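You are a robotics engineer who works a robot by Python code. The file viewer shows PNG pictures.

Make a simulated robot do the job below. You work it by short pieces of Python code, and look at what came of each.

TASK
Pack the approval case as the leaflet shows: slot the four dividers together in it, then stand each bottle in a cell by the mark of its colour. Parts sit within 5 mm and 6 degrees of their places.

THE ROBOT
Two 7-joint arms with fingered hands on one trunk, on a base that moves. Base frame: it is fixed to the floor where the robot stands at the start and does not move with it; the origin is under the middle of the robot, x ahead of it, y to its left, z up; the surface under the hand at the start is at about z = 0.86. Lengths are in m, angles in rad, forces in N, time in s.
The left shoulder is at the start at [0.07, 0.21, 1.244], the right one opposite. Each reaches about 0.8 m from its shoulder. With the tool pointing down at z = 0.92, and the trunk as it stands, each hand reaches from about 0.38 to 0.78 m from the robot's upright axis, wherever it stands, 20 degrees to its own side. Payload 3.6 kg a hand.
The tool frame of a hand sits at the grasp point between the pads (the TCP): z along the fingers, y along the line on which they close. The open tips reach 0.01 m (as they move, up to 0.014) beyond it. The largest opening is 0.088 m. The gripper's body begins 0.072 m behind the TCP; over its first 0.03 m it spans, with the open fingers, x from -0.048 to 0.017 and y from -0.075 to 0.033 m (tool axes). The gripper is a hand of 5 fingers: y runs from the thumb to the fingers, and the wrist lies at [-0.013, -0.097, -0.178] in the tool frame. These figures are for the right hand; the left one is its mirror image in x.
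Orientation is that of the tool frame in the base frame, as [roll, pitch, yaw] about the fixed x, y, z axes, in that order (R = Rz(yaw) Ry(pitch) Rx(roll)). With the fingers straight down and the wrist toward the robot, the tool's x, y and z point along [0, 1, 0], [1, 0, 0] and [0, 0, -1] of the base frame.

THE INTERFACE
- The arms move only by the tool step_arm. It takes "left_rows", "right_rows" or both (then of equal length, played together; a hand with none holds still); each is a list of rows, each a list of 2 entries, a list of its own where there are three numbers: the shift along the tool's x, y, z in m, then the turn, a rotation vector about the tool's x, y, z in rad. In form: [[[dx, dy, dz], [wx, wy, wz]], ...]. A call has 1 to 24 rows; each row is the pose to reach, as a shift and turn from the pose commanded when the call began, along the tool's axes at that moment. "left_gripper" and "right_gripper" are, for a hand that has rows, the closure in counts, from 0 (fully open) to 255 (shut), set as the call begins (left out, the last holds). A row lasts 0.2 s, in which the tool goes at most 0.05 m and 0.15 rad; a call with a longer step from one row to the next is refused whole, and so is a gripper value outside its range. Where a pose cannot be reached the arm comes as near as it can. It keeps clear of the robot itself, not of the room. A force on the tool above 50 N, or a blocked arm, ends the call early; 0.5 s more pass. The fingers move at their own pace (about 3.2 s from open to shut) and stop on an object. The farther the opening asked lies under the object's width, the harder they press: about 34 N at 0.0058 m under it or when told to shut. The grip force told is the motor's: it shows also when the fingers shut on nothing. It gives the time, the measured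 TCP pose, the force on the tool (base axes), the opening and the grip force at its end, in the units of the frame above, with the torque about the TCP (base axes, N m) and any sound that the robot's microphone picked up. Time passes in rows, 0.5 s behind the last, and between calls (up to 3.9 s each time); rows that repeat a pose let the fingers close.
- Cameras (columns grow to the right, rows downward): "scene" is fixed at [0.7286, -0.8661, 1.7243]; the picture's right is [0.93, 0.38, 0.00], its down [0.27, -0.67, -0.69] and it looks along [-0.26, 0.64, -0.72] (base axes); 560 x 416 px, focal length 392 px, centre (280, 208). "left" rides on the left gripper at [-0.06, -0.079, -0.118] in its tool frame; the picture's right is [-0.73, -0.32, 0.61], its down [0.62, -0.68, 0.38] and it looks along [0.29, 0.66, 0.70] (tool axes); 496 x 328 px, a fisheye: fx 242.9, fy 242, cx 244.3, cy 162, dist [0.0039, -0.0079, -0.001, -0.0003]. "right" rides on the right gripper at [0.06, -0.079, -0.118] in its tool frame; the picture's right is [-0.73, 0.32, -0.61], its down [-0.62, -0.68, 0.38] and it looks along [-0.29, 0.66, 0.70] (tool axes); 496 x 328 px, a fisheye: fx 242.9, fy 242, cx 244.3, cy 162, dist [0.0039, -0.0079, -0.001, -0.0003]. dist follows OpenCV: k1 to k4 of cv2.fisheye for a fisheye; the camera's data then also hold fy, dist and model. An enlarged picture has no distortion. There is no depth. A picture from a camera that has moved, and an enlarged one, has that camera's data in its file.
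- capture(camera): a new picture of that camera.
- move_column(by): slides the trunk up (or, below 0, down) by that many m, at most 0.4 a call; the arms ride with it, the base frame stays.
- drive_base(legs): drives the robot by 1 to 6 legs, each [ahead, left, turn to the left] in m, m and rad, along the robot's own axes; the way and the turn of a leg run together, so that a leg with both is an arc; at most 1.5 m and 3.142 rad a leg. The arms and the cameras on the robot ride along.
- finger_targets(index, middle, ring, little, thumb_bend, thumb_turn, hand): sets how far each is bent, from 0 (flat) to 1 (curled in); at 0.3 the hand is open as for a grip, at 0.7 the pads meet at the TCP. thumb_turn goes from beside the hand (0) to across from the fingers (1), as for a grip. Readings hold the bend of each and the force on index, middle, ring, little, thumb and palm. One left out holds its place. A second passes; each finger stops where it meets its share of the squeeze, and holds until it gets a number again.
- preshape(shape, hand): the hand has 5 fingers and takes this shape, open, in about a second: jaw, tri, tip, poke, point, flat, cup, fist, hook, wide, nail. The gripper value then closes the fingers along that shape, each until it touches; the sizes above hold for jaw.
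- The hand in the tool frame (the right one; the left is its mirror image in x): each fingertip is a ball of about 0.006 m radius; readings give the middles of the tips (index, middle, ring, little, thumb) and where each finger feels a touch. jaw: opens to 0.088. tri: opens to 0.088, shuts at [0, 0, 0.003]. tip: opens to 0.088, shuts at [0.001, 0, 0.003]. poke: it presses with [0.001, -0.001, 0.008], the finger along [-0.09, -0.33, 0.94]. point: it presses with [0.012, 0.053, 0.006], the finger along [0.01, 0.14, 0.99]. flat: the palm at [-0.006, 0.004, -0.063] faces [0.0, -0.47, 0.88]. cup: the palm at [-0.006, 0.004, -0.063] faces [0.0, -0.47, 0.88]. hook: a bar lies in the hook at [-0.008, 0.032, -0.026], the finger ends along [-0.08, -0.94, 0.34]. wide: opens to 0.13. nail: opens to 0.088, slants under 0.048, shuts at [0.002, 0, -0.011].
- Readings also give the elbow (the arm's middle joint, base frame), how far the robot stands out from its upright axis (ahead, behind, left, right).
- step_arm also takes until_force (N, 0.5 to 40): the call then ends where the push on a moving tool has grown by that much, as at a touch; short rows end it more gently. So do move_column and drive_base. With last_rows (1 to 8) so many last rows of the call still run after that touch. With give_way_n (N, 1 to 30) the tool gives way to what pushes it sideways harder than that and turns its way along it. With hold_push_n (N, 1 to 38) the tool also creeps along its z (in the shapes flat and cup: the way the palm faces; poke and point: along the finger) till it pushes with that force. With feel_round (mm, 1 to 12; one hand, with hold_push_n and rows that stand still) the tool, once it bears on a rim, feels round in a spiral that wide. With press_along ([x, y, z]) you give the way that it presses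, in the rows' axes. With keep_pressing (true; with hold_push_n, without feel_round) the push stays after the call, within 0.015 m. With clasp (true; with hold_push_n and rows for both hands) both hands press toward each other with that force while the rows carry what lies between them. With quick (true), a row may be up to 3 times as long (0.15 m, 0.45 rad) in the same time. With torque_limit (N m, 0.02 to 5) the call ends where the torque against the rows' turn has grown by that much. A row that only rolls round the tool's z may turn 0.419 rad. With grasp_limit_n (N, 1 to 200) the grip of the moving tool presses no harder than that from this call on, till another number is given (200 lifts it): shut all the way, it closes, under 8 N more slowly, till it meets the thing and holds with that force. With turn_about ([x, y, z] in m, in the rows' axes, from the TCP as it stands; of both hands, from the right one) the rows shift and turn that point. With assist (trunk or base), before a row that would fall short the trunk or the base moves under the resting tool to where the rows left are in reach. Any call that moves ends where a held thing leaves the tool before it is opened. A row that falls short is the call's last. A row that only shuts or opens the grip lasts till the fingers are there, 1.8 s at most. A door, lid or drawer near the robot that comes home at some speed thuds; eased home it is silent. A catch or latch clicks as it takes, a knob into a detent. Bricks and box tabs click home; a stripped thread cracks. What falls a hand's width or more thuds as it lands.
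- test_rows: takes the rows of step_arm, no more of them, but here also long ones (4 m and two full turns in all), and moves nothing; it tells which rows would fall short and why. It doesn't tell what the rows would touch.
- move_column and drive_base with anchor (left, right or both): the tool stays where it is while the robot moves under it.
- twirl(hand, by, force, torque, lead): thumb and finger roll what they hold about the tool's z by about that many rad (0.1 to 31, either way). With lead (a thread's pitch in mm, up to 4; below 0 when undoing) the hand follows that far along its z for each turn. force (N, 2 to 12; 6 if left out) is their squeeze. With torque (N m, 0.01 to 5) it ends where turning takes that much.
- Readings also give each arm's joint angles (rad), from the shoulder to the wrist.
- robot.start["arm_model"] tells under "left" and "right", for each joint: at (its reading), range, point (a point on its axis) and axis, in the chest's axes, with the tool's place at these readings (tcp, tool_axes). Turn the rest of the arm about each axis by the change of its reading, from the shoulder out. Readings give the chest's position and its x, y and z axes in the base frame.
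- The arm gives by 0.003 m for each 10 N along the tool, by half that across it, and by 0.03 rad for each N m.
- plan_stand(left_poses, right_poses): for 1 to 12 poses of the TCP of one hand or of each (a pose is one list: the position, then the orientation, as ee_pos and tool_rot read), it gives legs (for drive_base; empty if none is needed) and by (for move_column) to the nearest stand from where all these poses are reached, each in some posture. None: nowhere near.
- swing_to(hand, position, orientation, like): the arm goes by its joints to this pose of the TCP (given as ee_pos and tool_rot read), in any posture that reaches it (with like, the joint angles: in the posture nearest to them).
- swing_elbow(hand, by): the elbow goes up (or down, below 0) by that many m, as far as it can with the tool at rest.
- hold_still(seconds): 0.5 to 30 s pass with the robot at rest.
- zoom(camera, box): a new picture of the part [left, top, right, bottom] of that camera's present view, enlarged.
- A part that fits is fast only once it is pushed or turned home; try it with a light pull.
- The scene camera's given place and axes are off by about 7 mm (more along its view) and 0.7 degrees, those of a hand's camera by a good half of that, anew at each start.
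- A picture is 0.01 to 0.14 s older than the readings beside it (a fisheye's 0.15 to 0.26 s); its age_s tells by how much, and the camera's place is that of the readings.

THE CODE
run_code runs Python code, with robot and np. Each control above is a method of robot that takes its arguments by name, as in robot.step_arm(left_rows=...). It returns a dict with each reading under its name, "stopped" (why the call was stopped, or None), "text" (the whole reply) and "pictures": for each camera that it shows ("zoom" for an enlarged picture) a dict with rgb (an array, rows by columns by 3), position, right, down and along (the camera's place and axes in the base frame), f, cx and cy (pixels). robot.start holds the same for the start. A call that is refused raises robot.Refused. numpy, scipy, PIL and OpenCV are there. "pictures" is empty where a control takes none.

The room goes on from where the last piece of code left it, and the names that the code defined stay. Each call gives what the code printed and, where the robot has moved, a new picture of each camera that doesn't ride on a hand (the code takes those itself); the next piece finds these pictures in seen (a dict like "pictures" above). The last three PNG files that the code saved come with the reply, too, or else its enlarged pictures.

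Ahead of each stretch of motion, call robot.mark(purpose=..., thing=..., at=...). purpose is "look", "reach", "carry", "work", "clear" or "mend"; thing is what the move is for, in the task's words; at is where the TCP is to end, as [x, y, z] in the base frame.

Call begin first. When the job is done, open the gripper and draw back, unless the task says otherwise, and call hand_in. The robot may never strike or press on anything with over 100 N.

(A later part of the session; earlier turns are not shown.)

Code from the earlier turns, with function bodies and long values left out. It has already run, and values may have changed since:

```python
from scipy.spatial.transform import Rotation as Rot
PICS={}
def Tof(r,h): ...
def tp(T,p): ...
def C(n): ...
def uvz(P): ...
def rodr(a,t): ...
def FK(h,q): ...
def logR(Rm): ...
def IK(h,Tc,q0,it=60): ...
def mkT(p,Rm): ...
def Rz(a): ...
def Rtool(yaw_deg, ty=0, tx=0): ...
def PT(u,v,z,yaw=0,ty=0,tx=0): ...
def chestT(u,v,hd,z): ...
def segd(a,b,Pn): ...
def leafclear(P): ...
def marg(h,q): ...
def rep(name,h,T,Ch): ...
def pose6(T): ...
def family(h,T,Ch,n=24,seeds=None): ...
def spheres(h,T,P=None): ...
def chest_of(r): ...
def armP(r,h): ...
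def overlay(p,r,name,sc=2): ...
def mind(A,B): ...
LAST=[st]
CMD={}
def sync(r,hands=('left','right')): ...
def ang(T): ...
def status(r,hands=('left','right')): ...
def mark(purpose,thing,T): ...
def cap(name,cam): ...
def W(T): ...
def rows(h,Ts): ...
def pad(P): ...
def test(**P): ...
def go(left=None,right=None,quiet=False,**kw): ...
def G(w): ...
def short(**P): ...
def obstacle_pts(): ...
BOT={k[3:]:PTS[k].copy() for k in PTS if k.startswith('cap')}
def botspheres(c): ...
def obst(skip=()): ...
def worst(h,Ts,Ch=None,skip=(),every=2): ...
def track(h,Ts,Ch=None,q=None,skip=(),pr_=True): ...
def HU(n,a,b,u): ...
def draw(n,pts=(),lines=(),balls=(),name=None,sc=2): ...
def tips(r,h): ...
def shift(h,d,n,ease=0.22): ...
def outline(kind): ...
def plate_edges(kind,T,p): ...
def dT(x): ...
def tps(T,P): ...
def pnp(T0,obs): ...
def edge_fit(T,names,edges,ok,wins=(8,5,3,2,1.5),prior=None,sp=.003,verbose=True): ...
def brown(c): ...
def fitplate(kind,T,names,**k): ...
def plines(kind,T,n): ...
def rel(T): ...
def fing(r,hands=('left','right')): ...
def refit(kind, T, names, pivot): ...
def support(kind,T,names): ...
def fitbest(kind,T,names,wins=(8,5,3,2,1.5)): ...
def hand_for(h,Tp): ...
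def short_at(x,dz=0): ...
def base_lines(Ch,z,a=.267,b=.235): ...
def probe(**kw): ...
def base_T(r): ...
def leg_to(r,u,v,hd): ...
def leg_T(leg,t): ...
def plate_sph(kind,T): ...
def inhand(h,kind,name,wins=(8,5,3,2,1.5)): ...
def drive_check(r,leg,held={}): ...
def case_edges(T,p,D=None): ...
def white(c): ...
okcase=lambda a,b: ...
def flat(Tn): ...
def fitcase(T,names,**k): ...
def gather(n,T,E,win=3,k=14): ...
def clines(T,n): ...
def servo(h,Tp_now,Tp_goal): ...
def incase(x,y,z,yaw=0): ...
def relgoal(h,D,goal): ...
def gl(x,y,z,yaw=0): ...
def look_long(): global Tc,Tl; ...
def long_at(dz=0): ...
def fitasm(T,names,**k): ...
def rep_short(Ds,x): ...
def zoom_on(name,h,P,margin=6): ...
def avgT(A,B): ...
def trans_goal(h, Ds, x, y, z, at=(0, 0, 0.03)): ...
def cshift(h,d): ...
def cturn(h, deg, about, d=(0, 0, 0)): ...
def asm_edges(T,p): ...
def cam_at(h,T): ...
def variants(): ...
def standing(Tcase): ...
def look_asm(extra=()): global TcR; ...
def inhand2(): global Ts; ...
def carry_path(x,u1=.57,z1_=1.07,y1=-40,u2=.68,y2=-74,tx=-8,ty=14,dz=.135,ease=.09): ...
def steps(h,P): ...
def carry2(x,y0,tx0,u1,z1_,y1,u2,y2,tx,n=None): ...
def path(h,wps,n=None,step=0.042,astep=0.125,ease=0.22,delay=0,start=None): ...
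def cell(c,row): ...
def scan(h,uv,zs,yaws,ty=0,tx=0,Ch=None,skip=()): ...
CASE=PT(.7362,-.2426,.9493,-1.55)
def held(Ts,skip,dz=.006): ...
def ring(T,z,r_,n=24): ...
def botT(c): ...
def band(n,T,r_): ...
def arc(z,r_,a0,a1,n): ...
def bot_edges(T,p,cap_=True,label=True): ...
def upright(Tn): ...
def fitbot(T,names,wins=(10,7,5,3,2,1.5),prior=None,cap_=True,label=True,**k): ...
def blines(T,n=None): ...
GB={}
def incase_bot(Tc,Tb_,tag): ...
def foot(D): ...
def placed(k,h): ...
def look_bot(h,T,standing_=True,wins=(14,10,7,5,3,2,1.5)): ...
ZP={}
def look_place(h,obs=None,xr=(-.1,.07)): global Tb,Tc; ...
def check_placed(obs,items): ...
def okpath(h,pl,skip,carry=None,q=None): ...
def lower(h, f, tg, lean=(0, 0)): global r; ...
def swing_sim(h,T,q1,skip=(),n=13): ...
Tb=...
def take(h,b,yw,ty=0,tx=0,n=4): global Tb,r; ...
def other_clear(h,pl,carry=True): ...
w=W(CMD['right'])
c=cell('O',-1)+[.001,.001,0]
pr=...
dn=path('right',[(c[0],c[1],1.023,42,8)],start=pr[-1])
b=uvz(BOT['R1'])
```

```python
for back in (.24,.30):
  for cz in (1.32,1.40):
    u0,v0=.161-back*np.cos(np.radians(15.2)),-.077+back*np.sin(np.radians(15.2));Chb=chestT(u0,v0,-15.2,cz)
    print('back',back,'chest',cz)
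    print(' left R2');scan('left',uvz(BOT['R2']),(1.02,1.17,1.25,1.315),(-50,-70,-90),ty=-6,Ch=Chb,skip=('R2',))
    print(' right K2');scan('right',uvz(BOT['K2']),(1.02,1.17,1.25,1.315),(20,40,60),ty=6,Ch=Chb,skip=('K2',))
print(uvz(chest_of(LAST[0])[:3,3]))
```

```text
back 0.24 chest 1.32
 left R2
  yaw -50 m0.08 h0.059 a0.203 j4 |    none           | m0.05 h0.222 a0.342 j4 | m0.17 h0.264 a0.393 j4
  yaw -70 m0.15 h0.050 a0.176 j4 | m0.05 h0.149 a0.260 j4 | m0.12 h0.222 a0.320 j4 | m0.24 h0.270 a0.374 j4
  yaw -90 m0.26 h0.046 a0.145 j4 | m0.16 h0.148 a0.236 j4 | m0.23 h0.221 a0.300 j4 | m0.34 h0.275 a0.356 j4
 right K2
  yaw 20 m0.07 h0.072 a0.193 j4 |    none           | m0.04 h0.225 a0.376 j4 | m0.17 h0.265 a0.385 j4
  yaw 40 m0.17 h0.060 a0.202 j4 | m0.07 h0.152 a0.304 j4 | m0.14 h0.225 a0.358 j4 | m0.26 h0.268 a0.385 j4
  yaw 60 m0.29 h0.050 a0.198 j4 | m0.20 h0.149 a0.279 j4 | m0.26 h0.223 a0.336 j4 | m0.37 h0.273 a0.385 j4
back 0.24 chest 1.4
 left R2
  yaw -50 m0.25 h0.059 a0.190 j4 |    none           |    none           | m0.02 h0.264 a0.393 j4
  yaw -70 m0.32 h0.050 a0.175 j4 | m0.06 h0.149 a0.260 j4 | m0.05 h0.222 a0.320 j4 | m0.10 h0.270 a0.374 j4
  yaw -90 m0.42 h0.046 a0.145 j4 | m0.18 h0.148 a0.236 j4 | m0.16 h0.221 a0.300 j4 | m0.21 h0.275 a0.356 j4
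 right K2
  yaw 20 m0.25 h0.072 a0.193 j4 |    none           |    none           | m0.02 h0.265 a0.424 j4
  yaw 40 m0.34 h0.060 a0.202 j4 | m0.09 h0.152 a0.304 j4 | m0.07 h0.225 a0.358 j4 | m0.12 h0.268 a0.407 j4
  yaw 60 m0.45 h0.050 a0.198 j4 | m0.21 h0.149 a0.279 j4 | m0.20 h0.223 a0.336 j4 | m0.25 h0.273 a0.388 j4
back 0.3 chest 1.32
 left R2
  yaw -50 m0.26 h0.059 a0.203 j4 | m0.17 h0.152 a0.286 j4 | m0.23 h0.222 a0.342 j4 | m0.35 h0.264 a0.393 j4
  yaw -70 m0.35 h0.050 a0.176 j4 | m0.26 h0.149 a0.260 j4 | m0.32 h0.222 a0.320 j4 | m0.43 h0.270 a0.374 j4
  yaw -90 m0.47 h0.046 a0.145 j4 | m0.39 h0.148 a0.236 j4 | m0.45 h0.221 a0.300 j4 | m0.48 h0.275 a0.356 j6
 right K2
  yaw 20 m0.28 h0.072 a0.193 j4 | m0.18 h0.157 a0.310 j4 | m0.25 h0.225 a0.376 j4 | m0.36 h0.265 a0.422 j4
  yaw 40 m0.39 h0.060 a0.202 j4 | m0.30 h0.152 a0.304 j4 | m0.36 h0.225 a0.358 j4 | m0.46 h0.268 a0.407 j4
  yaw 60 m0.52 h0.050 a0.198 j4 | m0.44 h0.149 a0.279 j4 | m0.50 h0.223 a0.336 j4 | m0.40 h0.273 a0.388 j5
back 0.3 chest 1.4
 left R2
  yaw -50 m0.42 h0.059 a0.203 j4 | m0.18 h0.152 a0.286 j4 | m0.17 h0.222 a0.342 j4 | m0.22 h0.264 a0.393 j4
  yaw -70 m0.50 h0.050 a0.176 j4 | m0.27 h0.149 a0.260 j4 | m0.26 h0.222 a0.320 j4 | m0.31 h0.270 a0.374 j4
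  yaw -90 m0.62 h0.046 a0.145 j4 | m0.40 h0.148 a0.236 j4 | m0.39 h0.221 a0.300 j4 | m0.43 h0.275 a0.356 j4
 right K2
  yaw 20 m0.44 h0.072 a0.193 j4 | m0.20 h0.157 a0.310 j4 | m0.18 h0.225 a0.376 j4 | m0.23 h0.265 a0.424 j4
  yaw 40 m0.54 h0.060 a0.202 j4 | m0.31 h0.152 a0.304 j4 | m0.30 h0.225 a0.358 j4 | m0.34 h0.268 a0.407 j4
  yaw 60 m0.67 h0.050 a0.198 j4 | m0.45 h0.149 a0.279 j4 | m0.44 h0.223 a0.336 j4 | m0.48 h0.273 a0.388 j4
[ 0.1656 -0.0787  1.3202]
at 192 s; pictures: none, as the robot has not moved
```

```python
w=W(CMD['right'])
pr=path('right',[(w[0],w[1],1.055,42,7.5),(w[0]-.025,w[1]-.035,1.105,42,7.5),(.59,-.31,1.165,40,6),(.555,-.36,1.175,40,6)],n=11)
o,q=track('right',pr,skip=('O2',));print(short(right=pr));other_clear('right',pr,False)
if o[:,1].min()>.03 and o[2:,0].min()>.02:
    mark('clear','second orange bottle',pr[-1])
    r=go(right=[CMD['right']]*2,right_gripper=G(.050));print(r['right_width'])
    if max(r['right_finger forces'])<1:
        r=go(right=pr);sync(r)
        check_placed('right',[('G',1),('G',-1),('O',1),('O',-1)])
        Tb=look_bot('left',botT(BOT['K1']));k=uvz(Tb[:3,3])
        if np.linalg.norm(Tb[:2,3]-BOT['K1'][:2])<.005:
            mark('reach','cola bottle',PT(k[0],k[1],1.019))
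            take('left',(k[0]+.0005,k[1]-.001),-72)
```

```text
0 [ 0.71 -0.15  1.03 42.05  7.5   0.14] hand 0.016 arm 0.061 e 0.000 m 0.57 [ 0.44 -0.43  1.24] [ 1.3  0.3 -1.5  1.4  1.4 -0.8  0.1]
1 [ 0.71 -0.15  1.06 42.    7.5   0.  ] hand 0.028 arm 0.076 e 0.000 m 0.54 [ 0.44 -0.43  1.25] [ 1.3  0.3 -1.5  1.4  1.4 -0.9  0.1]
2 [ 0.7  -0.16  1.09 42.    7.5   0.  ] hand 0.055 arm 0.097 e 0.000 m 0.49 [ 0.44 -0.46  1.26] [ 1.4  0.4 -1.5  1.5  1.4 -0.9  0.2]
3 [ 0.68 -0.19  1.11 41.98  7.49 -0.  ] hand 0.072 arm 0.116 e 0.000 m 0.45 [ 0.42 -0.48  1.28] [ 1.4  0.5 -1.4  1.6  1.4 -1.   0.2]
4 [ 0.66 -0.22  1.13 41.58  7.19  0.  ] hand 0.084 arm 0.132 e 0.000 m 0.42 [ 0.4  -0.51  1.28] [ 1.4  0.6 -1.4  1.7  1.5 -1.   0.2]
5 [ 0.64 -0.24  1.14 40.95  6.71  0.  ] hand 0.104 arm 0.146 e 0.000 m 0.40 [ 0.37 -0.53  1.29] [ 1.4  0.7 -1.4  1.8  1.5 -1.   0.2]
6 [ 0.62 -0.27  1.15 40.35  6.26  0.  ] hand 0.105 arm 0.160 e 0.000 m 0.38 [ 0.35 -0.55  1.3 ] [ 1.4  0.8 -1.4  1.9  1.5 -1.   0.2]
7 [ 0.59 -0.3   1.16 40.01  6.01  0.  ] hand 0.087 arm 0.174 e 0.000 m 0.37 [ 0.31 -0.57  1.3 ] [ 1.5  0.9 -1.4  2.   1.6 -1.   0.1]
8 [ 0.57 -0.33  1.17 40.    6.    0.  ] hand 0.079 arm 0.188 e 0.000 m 0.35 [ 0.28 -0.59  1.31] [ 1.4  1.1 -1.3  2.   1.7 -1.1  0. ]
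9 [ 0.56 -0.35  1.17 40.    6.    0.  ] hand 0.081 arm 0.198 e 0.000 m 0.35 [ 0.26 -0.59  1.31] [ 1.4  1.1 -1.3  2.1  1.7 -1.1 -0. ]
10 [ 0.56 -0.36  1.18 40.    6.    0.  ] hand 0.083 arm 0.202 e 0.000 m 0.34 [ 0.25 -0.6   1.31] [ 1.4  1.2 -1.3  2.1  1.7 -1.1 -0. ]
(11, ['every row is in reach'])
to other arm: hand 0.036 bottle 1.000
  err right [ 0.9 -0.7 -1.3] mm [-0.01 -0.16  0.04] deg
["right joints allow a turn about the tool's z of: [2.094, -1.047]"]
t 193.2 stopped None base [ 0.161 -0.077] -15.2 chest z 1.3194 []
  right [ 0.7095 -0.1473  1.0231] [42.13  7.39  0.09] F [-0.3  0.7 -0.5] M [-0.03 -0.01  0.  ] w 0.0506 g 0.0 ff [0.0, 0.0, 0.1, 0.1, 0.0, 0.0]
     q [1.274, 0.288, -1.518, 1.36, 1.37, -0.827, 0.094] elbow [ 0.437 -0.432  1.233] leaf clr 0.055
0.0506
  err right [-0.1 -1.7 -3.1] mm [-0.15 -0.24  0.35] deg
["right joints allow a turn about the tool's z of: [2.618, -1.222]"]
t 196.7 stopped None base [ 0.161 -0.077] -15.2 chest z 1.3182 []
  right [ 0.5549 -0.3617  1.1719] [40.36  5.73 -0.09] F [ 0.6  0.2 -0.2] M [-0.    0.01  0.03] w 0.0506 g 0.1 ff [0.0, 0.0, 0.1, 0.0, 0.0, 0.0]
     q [1.447, 1.154, -1.319, 2.066, 1.719, -1.073, -0.044] elbow [ 0.247 -0.598  1.305] leaf clr 0.203
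edges [(133, 0.06)] sd mm/deg [0.09 0.1  0.16] [0.06 0.08 0.06]
case [ 0.7363 -0.2415  0.9498 -1.5069 -0.1443 -0.1406]
  G1 top [ 29.2  29.3 -80.8] foot [29.8 29.1 84.2]
  G-1 top [ 30.7 -34.4 -83.8] foot [ 31.2 -34.8  81.2]
  O1 top [ 92.9  30.7 -82.8] foot [93.4 30.4 82.2]
  O-1 top [ 89.9 -34.  -84.1] foot [ 90.4 -34.3  80.9]
edges [(150, 0.21)] sd mm/deg [0.17 0.12 0.34] [0.03 0.04 3.4 ]
 bottle top [ 0.6655 -0.0486  1.0266] foot [ 0.6654 -0.0487  0.8616] | in tool: top [ 0.   3.  39.3] foot [ -0.1   3.2 204.3]
  err left [0.9 2.  0.1] mm [0.03 0.01 0.06] deg
["left joints allow a turn about the tool's z of: [1.92, -2.967]"]
t 198.2 stopped None base [ 0.161 -0.077] -15.2 chest z 1.3182 []
  left [ 0.6668 -0.0476  1.0193] [-71.94   0.     0.03] F [-0.1  0.4  0.6] M [-0.04 -0.01 -0.02] w 0.0525 g 0.1 ff [0.0, 0.1, 0.0, 0.0, 0.1, 0.1]
     q [1.299, 1.026, -1.623, 1.93, 1.395, -0.709, -0.101] elbow [0.519 0.303 1.268] leaf clr 0.106
edges [(150, 0.16)] sd mm/deg [0.15 0.13 0.24] [0.03 0.03 2.9 ]
 bottle top [ 0.6649 -0.0484  1.0271] foot [ 0.6652 -0.0486  0.8621] | in tool: top [-2.1  0.1 -7.8] foot [ -1.9   0.6 157.2]
  off [-1.6 -1.7  7.8]
  err left [ 0.2  0.1 -0.2] mm [-0.02  0.05  0.  ] deg
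["left joints allow a turn about the tool's z of: [1.92, -2.967]"]
t 201.1 stopped None base [ 0.161 -0.077] -15.2 chest z 1.3182 []
  left [ 0.667  -0.0475  1.0191] [-71.94  -0.06   0.03] F [ 1.1 -0.2  0.3] M [-0.04 -0.07  0.01] w 0.0184 g 20.8 ff [11.4, 9.3, 0.0, 0.0, 17.1, 0.0]
     q [1.297, 1.028, -1.623, 1.93, 1.395, -0.709, -0.099] elbow [0.519 0.303 1.268] leaf clr 0.105
left bend [0.59, 0.66, 1.0, 1.0, 0.59, 1.0] ff [11.4, 9.3, 0.0, 0.0, 17.1, 0.0] 
  tips [[-0.0082, 0.0181, 0.003], [0.0089, 0.0112, 0.0031], [0.0208, -0.0046, -0.0536], [0.0303, -0.0041, -0.06], [-0.001, -0.0168, 0.0024]] 
  touch [[-0.0072, 0.015, 0.0022], [0.0055, 0.0073, 0.0065], None, None, [-0.0021, -0.014, 0.0018]]
edges [(145, 0.17)] sd mm/deg [0.23 0.04 0.29] [0.02 0.04 2.33]
 bottle top [ 0.6634 -0.0486  1.0273] foot [ 0.6654 -0.0492  0.8623] | in tool: top [-3.8 -0.1 -8.2] foot [ -1.9   1.1 156.8]
at 201 s; pictures: scene, d_rc.png, d_la.png
```

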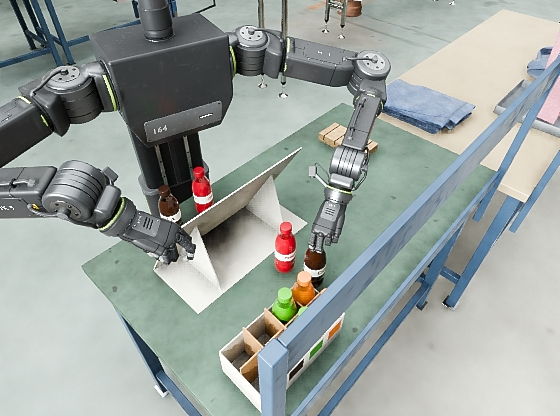

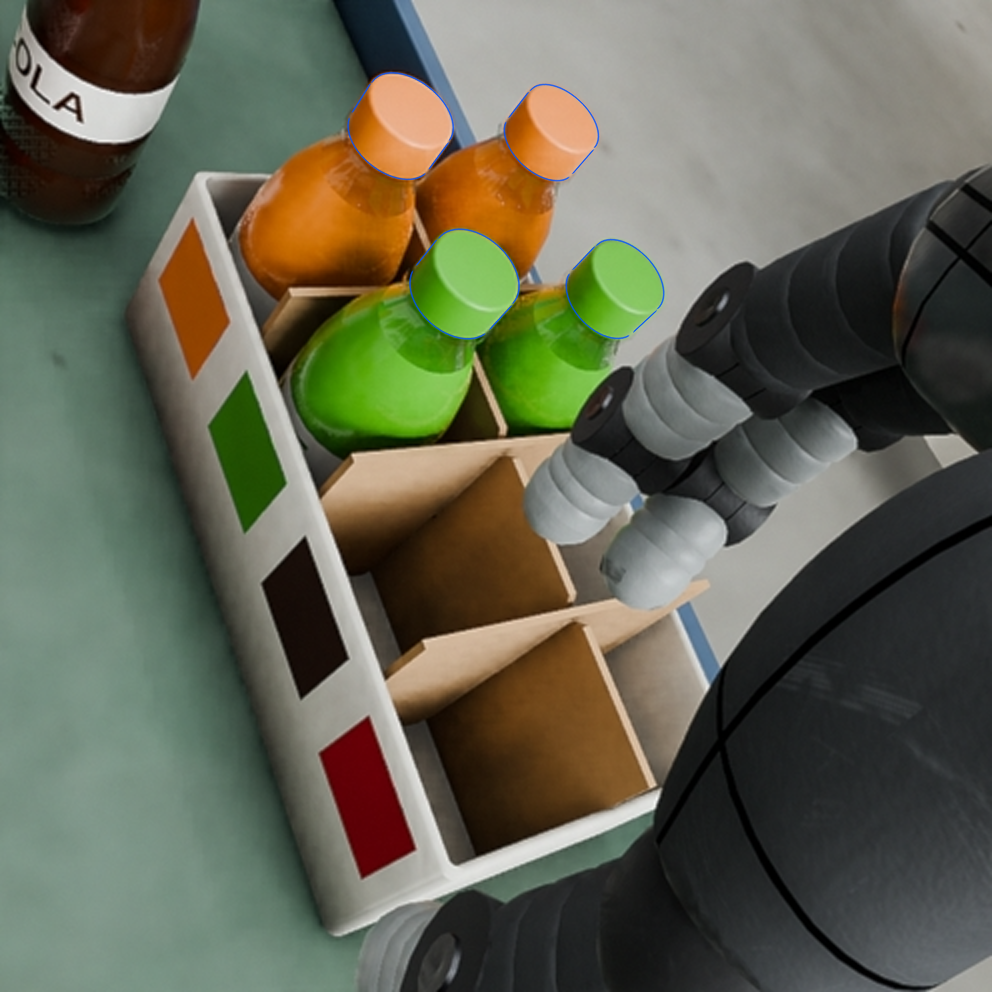

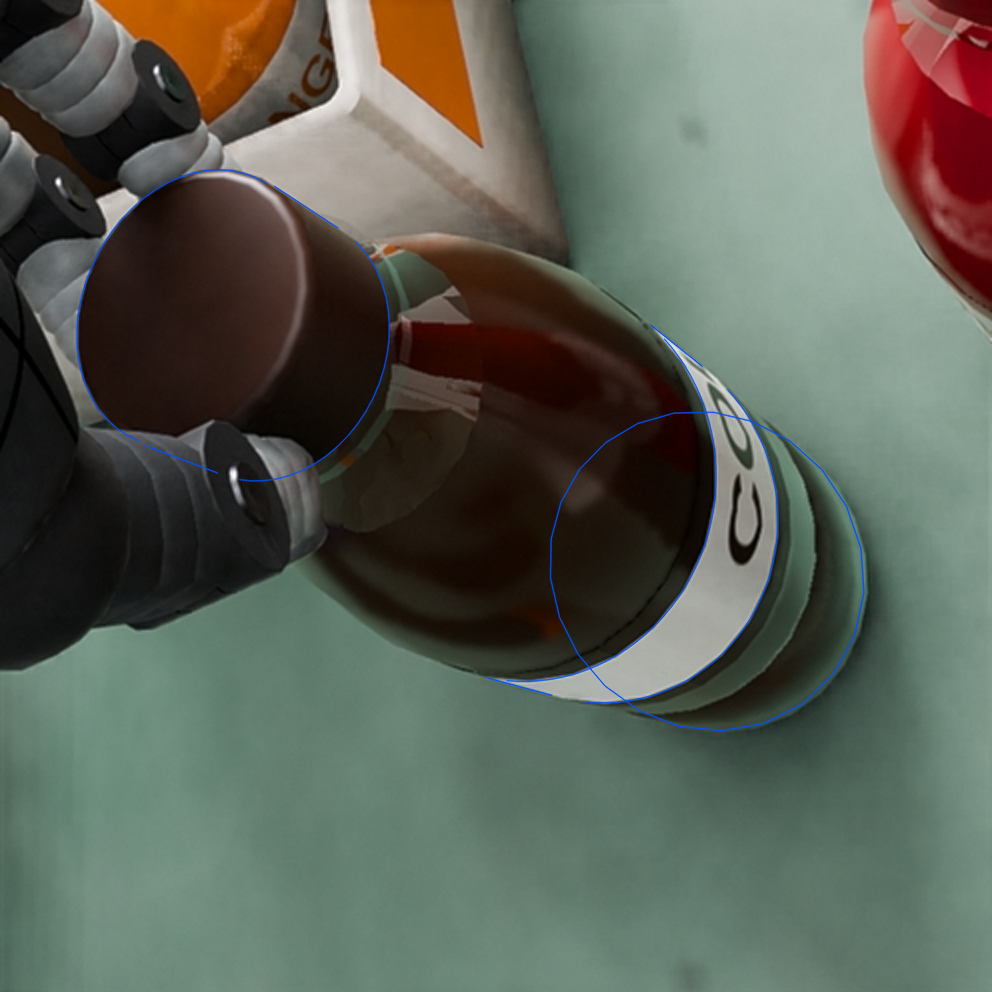

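```python
T=CMD['left']@mkT([-.0026,.0008,0],np.eye(3))
mark('mend','cola bottle',T)
r=go(left=[CMD['left'],CMD['left'],T,T],left_gripper=G(.040));sync(r,['left']);fing(r,['left'])
Tb=look_bot('left',PT(.665,-.0485,1.026))
```

```text
err left [-0.7  0.2  1. ] mm [0. 0. 0.] deg
["left joints allow a turn about the tool's z of: [2.094, -2.967]"]
t 203.3 stopped None base [ 0.161 -0.077] -15.2 chest z 1.3182 []
  left [ 0.6641 -0.0489  1.0201] [-71.94  -0.06   0.03] F [-0.3 -0.1  0.5] M [-0.01  0.04  0.04] w 0.0402 g 0.1 ff [0.0, 0.1, 0.0, 0.0, 0.1, 0.1]
     q [1.297, 1.025, -1.623, 1.937, 1.381, -0.71, -0.082] elbow [0.516 0.3   1.264] leaf clr 0.104
left bend [0.52, 0.52, 0.95, 0.96, 0.51, 1.0] ff [0.0, 0.1, 0.0, 0.0, 0.1, 0.1] 
  tips [[-0.0077, 0.0259, 0.0036], [0.0084, 0.0266, 0.0027], [0.0207, -0.0056, -0.047], [0.0312, -0.0076, -0.0518], [-0.0006, -0.0271, 0.0017]] 
  touch None
edges [(145, 0.17)] sd mm/deg [0.2  0.03 0.25] [0.02 0.04 1.53]
 bottle top [ 0.6638 -0.0495  1.026 ] foot [ 0.664  -0.0497  0.861 ] | in tool: top [-0.5  0.5 -5.9] foot [ -0.2   0.9 159.1]
at 203 s; pictures: scene, d_la.png
```

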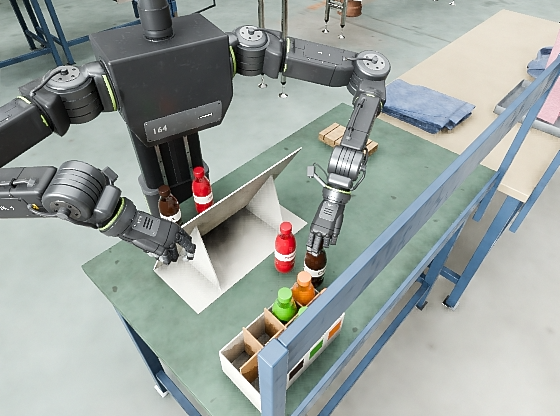

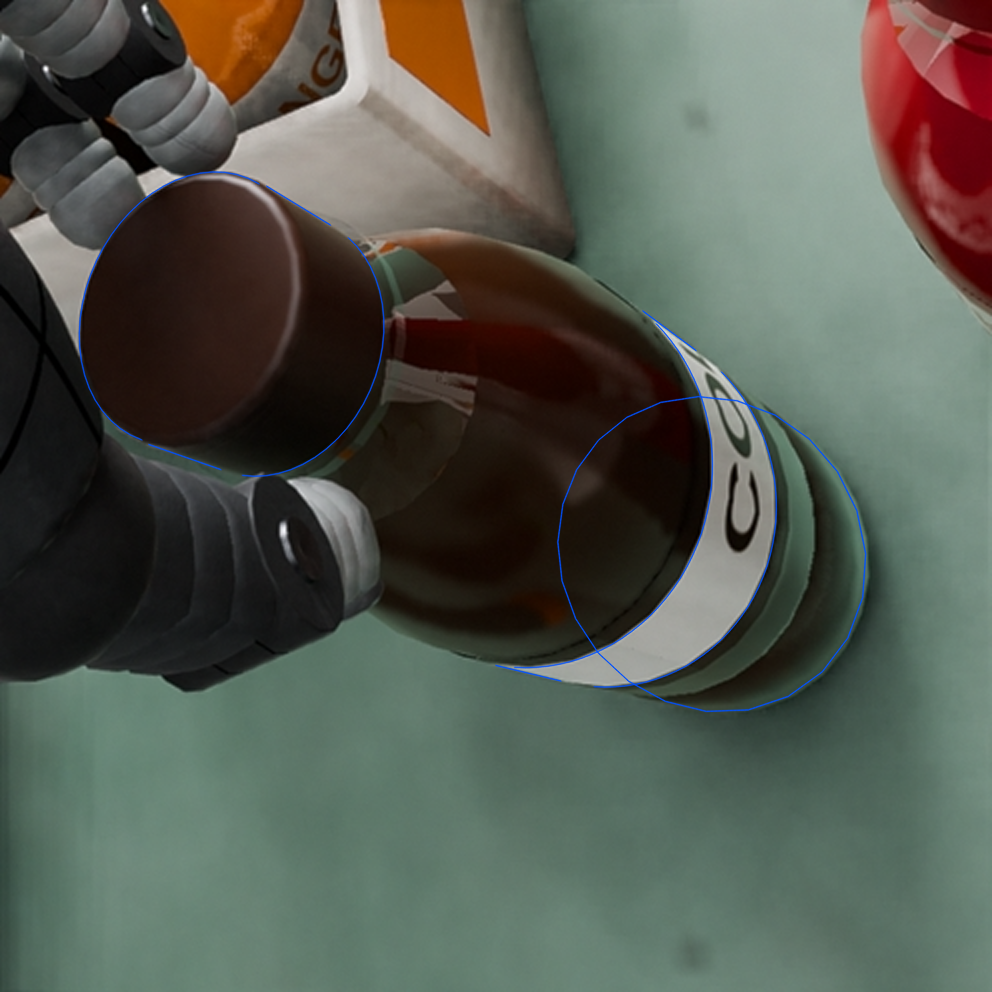

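```python
def camT(p): return mkT(np.array(p['position']),np.stack([p['right'],p['down'],p['along']],1))
CT={}
for h in ('left','right'):
    rr=robot.capture(camera=h);p=rr['pictures'][h]
    M=mkT([-.06 if h=='left' else .06,-.079,-.118],np.eye(3))
    T_=Tof(rr,h) if h+'_width' in rr else Tof(LAST[0],h)
    CT[h]=np.linalg.inv(T_)@camT(p);print(h,h+'_width' in rr,(CT[h][:3,3]*1000).round(1))
def intool(h,Tb_): return CT[h]@np.linalg.inv(camT(PICS[h[0]+'aw']))@Tb_
g=intool('left',Tb);print((g[:3,3]*1000).round(1))
if abs(g[0,3])<.0016:
    mark('reach','cola bottle',CMD['left'])
    r=go(left=[CMD['left']]*5,left_gripper=255,grasp_limit_n=20);sync(r,['left']);fing(r,['left'])
    Tb=look_bot('left',Tb,False);GB['left']=np.linalg.inv(CMD['left'])@Tb;ZP['left']=CMD['left'][2,3];print((intool('left',Tb)[:3,3]*1000).round(1))
```

```text
left False [ -58.1  -77.9 -116.3]
right False [  60.1  -79.1 -119.7]
[-0.5  0.5 -5.9]
  err left [0.4 0.1 0.1] mm [0. 0. 0.] deg
["left joints allow a turn about the tool's z of: [2.094, -2.967]"]
t 206.0 stopped None base [ 0.161 -0.077] -15.2 chest z 1.3182 []
  left [ 0.6645 -0.0487  1.0202] [-71.94  -0.06   0.03] F [ 0.6 -0.2  0. ] M [-0.03  0.01  0.  ] w 0.0186 g 18.8 ff [10.3, 5.8, 0.0, 0.1, 16.3, 0.0]
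     q [1.297, 1.025, -1.623, 1.937, 1.382, -0.71, -0.086] elbow [0.516 0.3   1.264] leaf clr 0.104
left bend [0.62, 0.64, 1.0, 1.0, 0.6, 1.0] ff [10.3, 5.8, 0.0, 0.1, 16.3, 0.0] 
  tips [[-0.009, 0.0149, 0.0038], [0.0076, 0.013, 0.0032], [0.0212, -0.0048, -0.0555], [0.031, -0.004, -0.0588], [0.0017, -0.0199, 0.0026]] 
  touch [[-0.0073, 0.012, 0.0038], [0.006, 0.0107, 0.0034], None, None, [-0.0004, -0.0166, 0.0014]]
edges [(138, 0.18)] sd mm/deg [0.19 0.13 0.28] [0.03 0.04 2.04]
 bottle top [ 0.6642 -0.048   1.0267] foot [ 0.665  -0.0486  0.8617] | in tool: top [-0.  -0.8 -6.5] foot [  0.7   0.1 158.5]
[-0.  -0.7 -6.4]
at 206 s; pictures: scene, d_la.png
```

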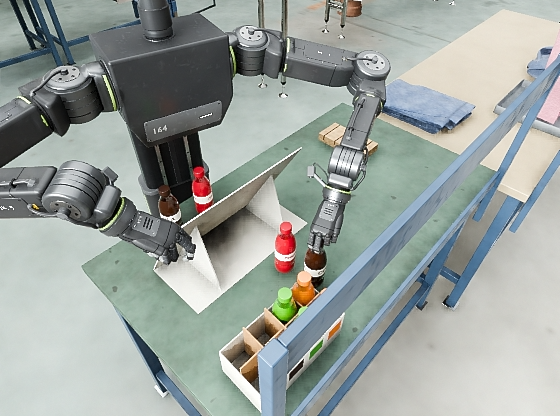

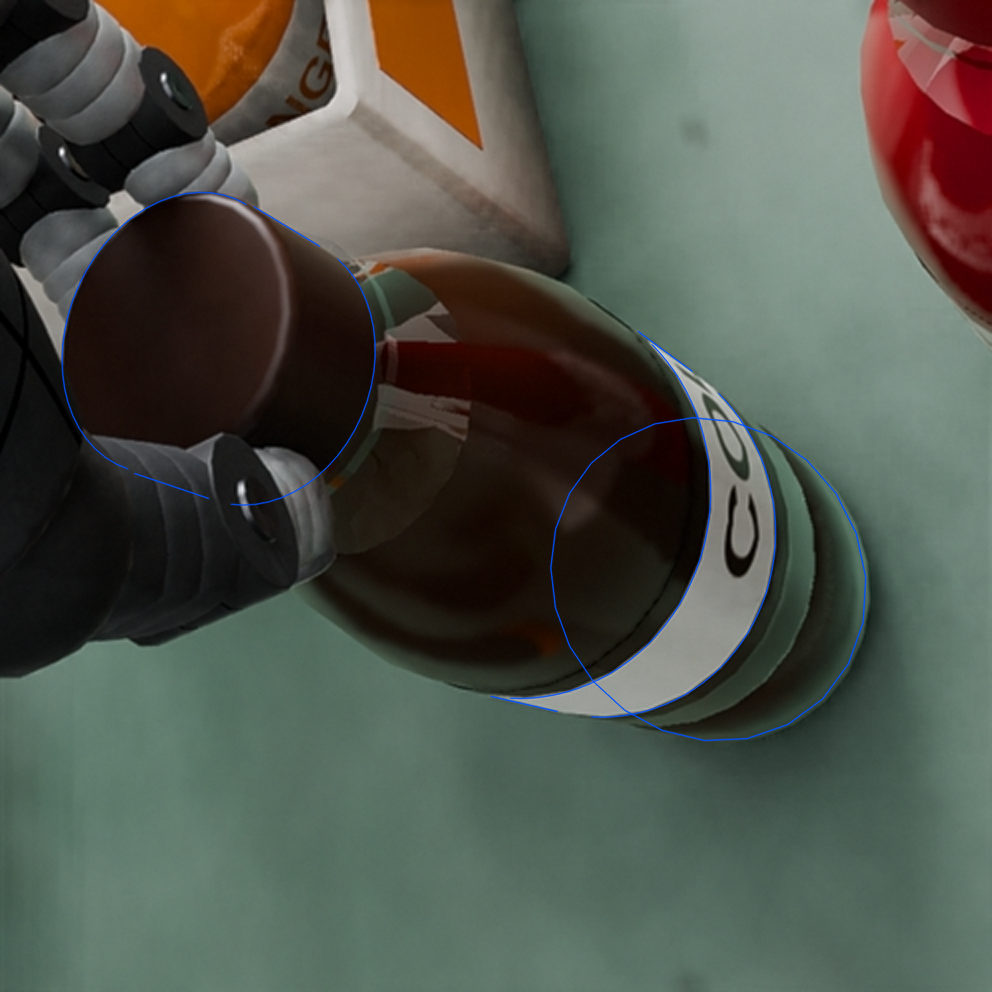

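```python
w=W(CMD['left']);c=cell('K',1)+[0,-.002,0]
pl=path('left',[(w[0],w[1],1.05,-72),(w[0]+.001,w[1]-.003,1.14,-70),(w[0]+.010,w[1]-.025,1.203,-67),(.70,-.11,1.219,-60),(c[0]-.015,c[1]+.05,1.217,-51),(c[0]-.001,c[1]+.005,1.195,-50),(c[0],c[1],1.153,-50)],n=19)
if okpath('left',pl,('K1',),('K1',)) and other_clear('left',pl)>.015:
    mark('carry','cola bottle',PT(c[0],c[1],1.024))
    r=go(left=pl);sync(r,['left']);fing(r,['left'])
    D1,D2=look_place('left','right',xr=(-.13,.03))
```

```text
left 19 [0.031 0.076] min hand/arm/err/marg [0.0329 0.0894 0.     0.3071] at [16 18  1  9] err 0.0002 held 0.012 (19, ['every row is in reach']) [ 1.6   0.22 -1.57  1.19  1.34 -0.99  0.43]
to other arm: hand 0.105 bottle 0.150
  err left [ 0.2 -1.  -0.1] mm [ 0.17 -0.15 -0.23] deg
["left joints allow a turn about the tool's z of: [0.873, -1.396]"]
t 211.1 stopped None base [ 0.161 -0.077] -15.2 chest z 1.3207 []
  left [ 0.7671 -0.2779  1.1529] [-50.23   0.23   0.03] F [ 0.3 -1.2 -1.7] M [ 0.   -0.01  0.01] w 0.0184 g 19.8 ff [13.5, 11.5, 0.0, 0.0, 17.6, 0.0]
     q [1.588, 0.236, -1.559, 1.216, 1.319, -0.995, 0.435] elbow [0.586 0.071 1.327] leaf clr 0.139
left bend [0.62, 0.64, 1.0, 1.0, 0.6, 1.0] ff [13.5, 11.5, 0.0, 0.0, 17.6, 0.0] 
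  tips [[-0.0058, 0.0147, 0.0042], [0.0076, 0.013, 0.0032], [0.0217, -0.005, -0.0551], [0.031, -0.004, -0.0588], [0.0016, -0.0199, 0.0015]] 
  touch [[-0.005, 0.0124, 0.0035], [0.0051, 0.0108, 0.0051], None, None, [0.0016, -0.0159, 0.002]]
edges [(138, 0.18)] sd mm/deg [0.14 0.13 0.2 ] [0.04 0.04 7.52]
 bottle top [ 0.7645 -0.278   1.1596] foot [ 0.7583 -0.2781  0.9948] | in tool: top [-2.  -1.6 -6.7] foot [ -7.5  -5.4 158.1]
edges [(451, 0.27)] sd mm/deg [0.03 0.04 0.12] [0.07 0.05 0.02]
  case [ 0.7371 -0.2424  0.949  -1.7333 -0.0467  0.8588]
  own cam top [ -34.9   25.3 -211. ] foot [-35.   21.6 -46. ]
  own cam, fixed case top [ -34.6   29.2 -210.3] foot [-34.9  23.1 -45.5]
edges [(131, 0.07)] sd mm/deg [0.1  0.1  0.17] [0.06 0.08 0.06]
  case [ 0.7361 -0.2424  0.9505 -1.5218 -0.131  -0.1723]
edges [(58, 0.47)] sd mm/deg [0.55 0.09 0.23] [ 0.07  0.27 11.44]
  other cam top [ -41.3   12.7 -217.2] foot [-40.6   9.2 -52.2]
at 211 s; pictures: scene, d_la.png, d_lb.png, d_rb.png
```

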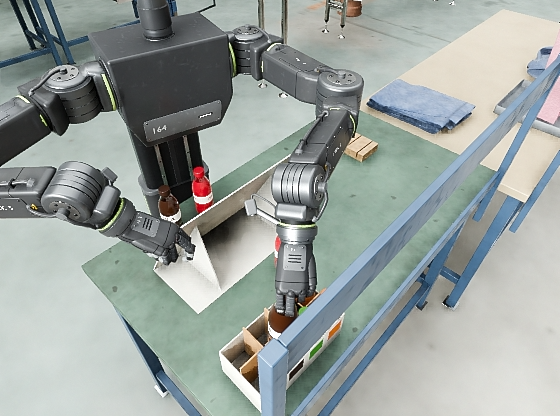

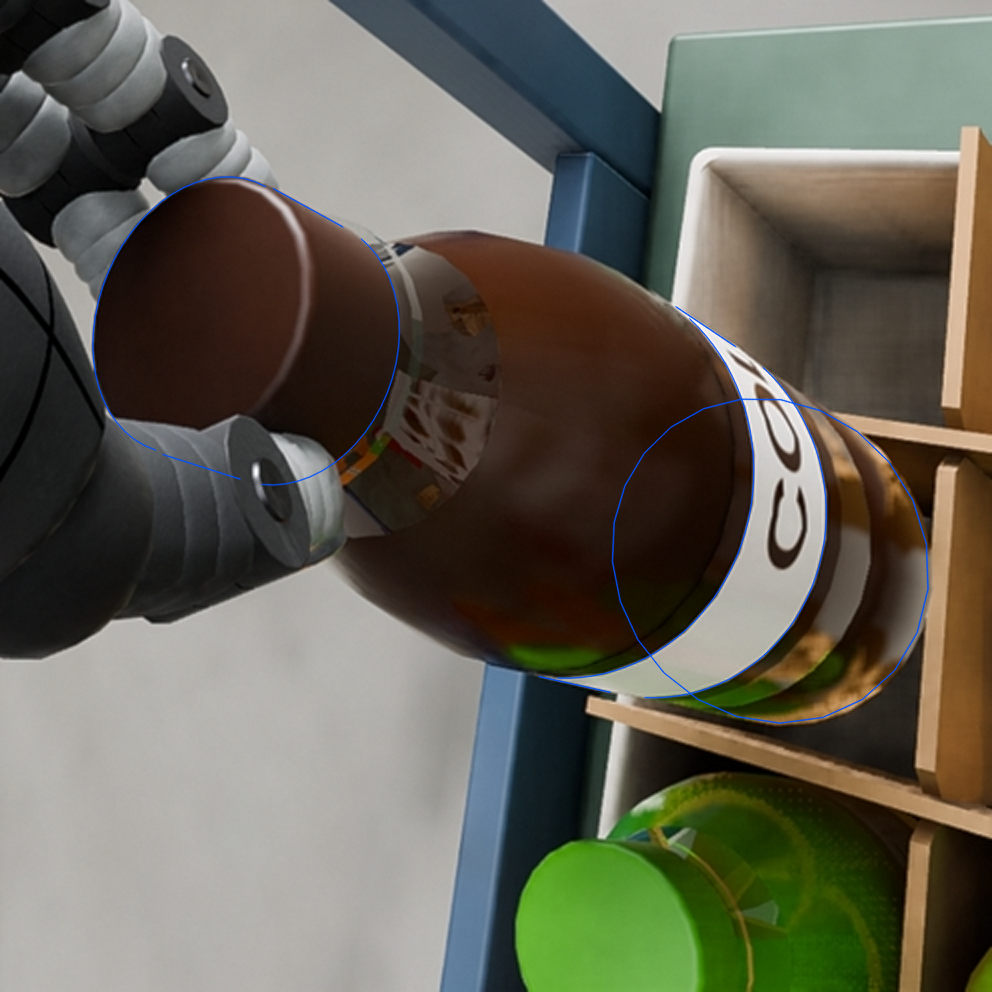

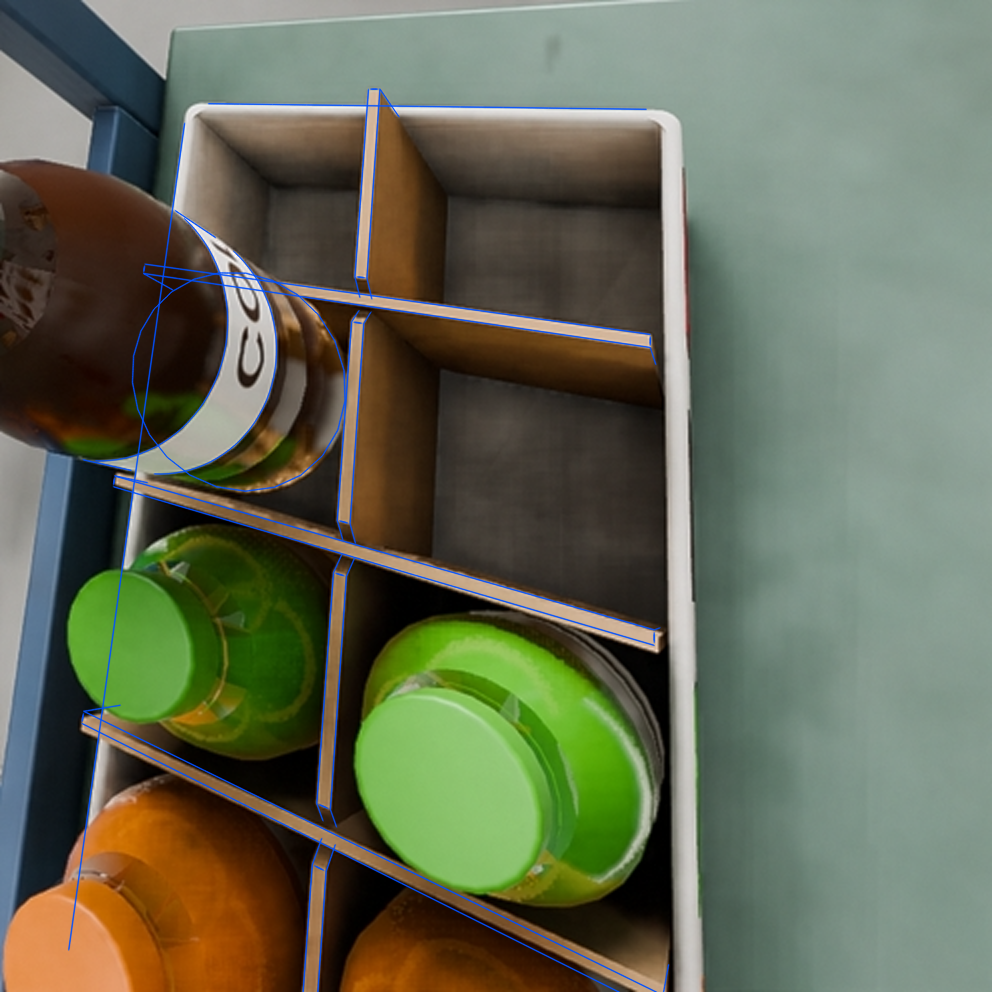

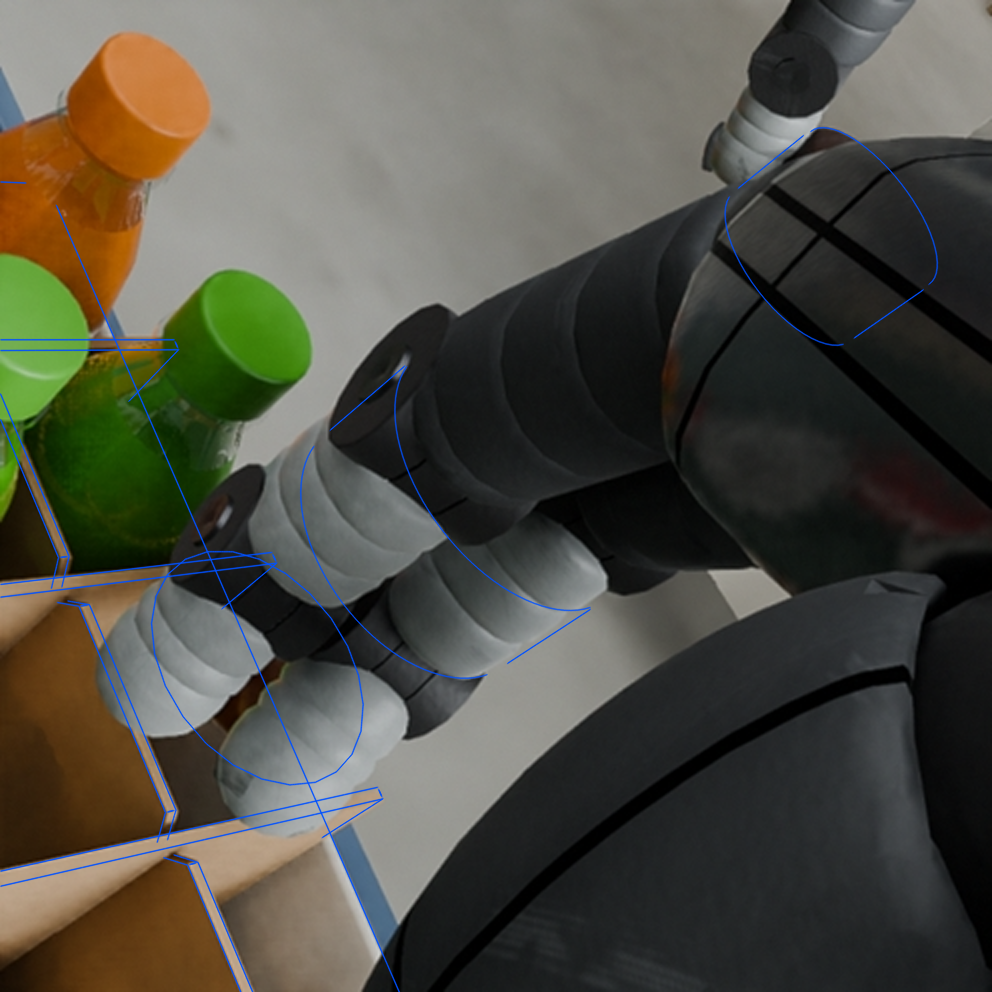

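```python
def centre(h,f,tg,lean=(0,0),zs=(-.041,-.037,-.033)):
    global r
    f=np.array(f);tg=np.array(tg);ax=np.r_[lean,-.165];ax/=np.linalg.norm(ax);rv=np.cross(ax,[0,0,-1.]);pl=[]
    for k,z in zip((.45,.85,1),zs):
        M=mkT(np.r_[f[:2]+(tg-f[:2])*k,z],Rot.from_rotvec(rv*k).as_matrix())@mkT(-f,np.eye(3));pl.append(CASE@M@np.linalg.inv(CASE)@CMD[h])
    r=go(**{h:pl});sync(r,[h])
centre('left',(-.035,.0235,-.0445),(-.0325,.032),lean=(.0003,.0055))
D1,_=look_place('left',None,xr=(-.13,.03))
```

```text
err left [-1.1  0.6 -0.6] mm [-0.05  0.28 -0.13] deg
["left joints allow a turn about the tool's z of: [0.873, -1.396]"]
t 212.1 stopped None base [ 0.161 -0.077] -15.2 chest z 1.3219 []
  left [ 0.7692 -0.2751  1.141 ] [-50.34   1.49  -1.01] F [ 0.2 -0.3 -2.8] M [-0.    0.01  0.02] w 0.0184 g 20.2 ff [13.9, 10.1, 0.0, 0.1, 17.4, 0.0]
     q [1.574, 0.248, -1.587, 1.237, 1.276, -0.951, 0.461] elbow [0.584 0.074 1.325] leaf clr 0.137
edges [(140, 0.19)] sd mm/deg [0.08 0.07 0.11] [ 0.04  0.03 11.46]
 bottle top [ 0.7674 -0.2759  1.1482] foot [ 0.7669 -0.2764  0.9832] | in tool: top [-1.7 -0.5 -7.2] foot [ -6.7  -3.3 157.7]
edges [(476, 0.28)] sd mm/deg [0.03 0.04 0.11] [0.06 0.04 0.02]
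  case [ 0.7374 -0.2425  0.9481 -1.7487  0.001   0.8502]
  own cam top [ -32.5   28.  -200.5] foot [-33.   29.9 -35.5]
  own cam, fixed case top [ -32.4   32.1 -198.9] foot [-32.9  31.6 -33.9]
at 212 s; pictures: scene, d_la.png, d_lb.png
```

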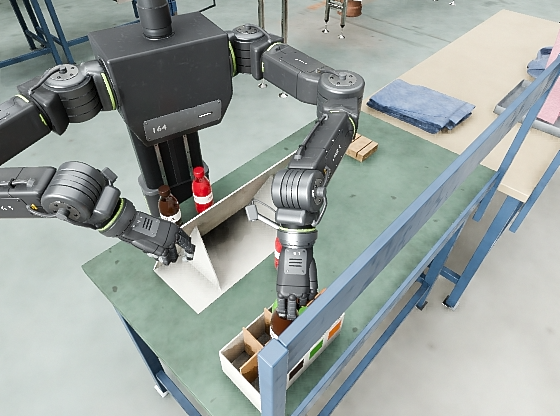

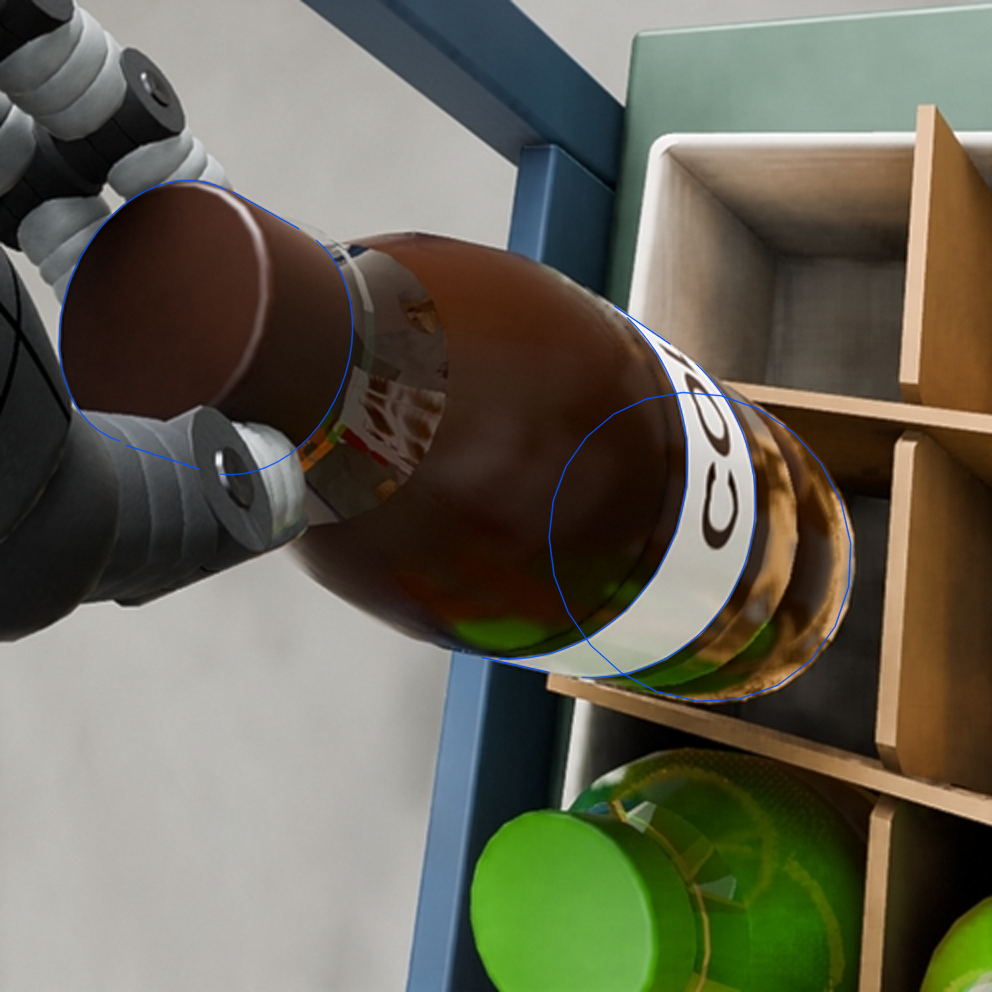

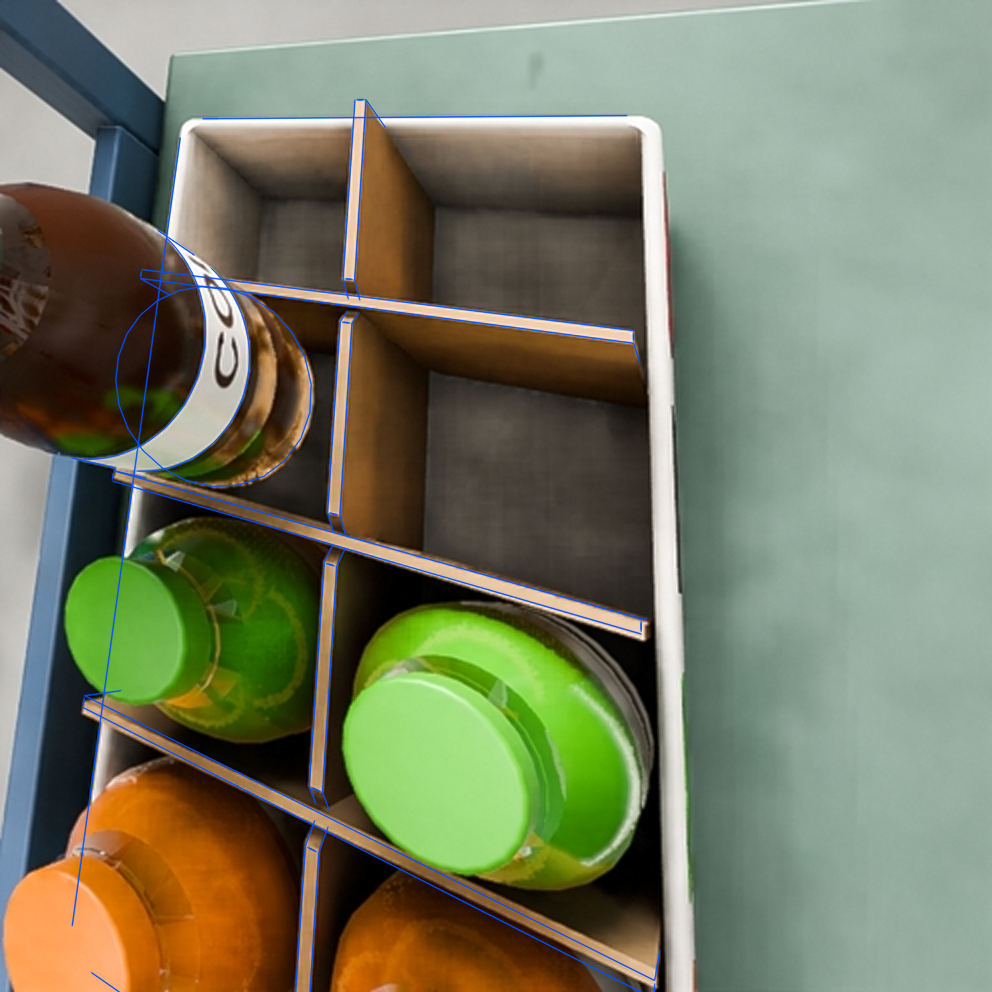

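```python
lower('left',(-.033,.0317,-.033),(-.0325,.032))
```

```text
err left [ 1.2 -2.6  4.7] mm [ 0.  0. -0.] deg
["left joints allow a turn about the tool's z of: [0.873, -1.396]", "stopped in row 12 (left hand): the force on the tool changed by as much as was asked; the commanded pose now lies on the row's line, as far along as the tool got"]
t 217.8 stopped stopped in row 12 (left hand): the force on the tool changed by as much as was asked; the commanded pose now lies on the row's line, as far along as the tool got base [ 0.161 -0.077] -15.2 chest z 1.3197 []
  left [ 0.7708 -0.2772  1.0227] [-50.34   1.49  -1.01] F [ 0.  0. -1.] M [0.   0.02 0.01] w 0.0185 g 20.1 ff [13.9, 9.4, 0.0, 0.0, 17.7, 0.1]
     q [1.391, 0.206, -1.67, 1.14, 1.141, -0.766, 0.489] elbow [0.583 0.063 1.26 ] leaf clr 0.094
foot depth 0.0853 tcp in case [-33.7  35.5 -73.4] above pick 0.0025
at 218 s; pictures: scene, v0_la.png
```

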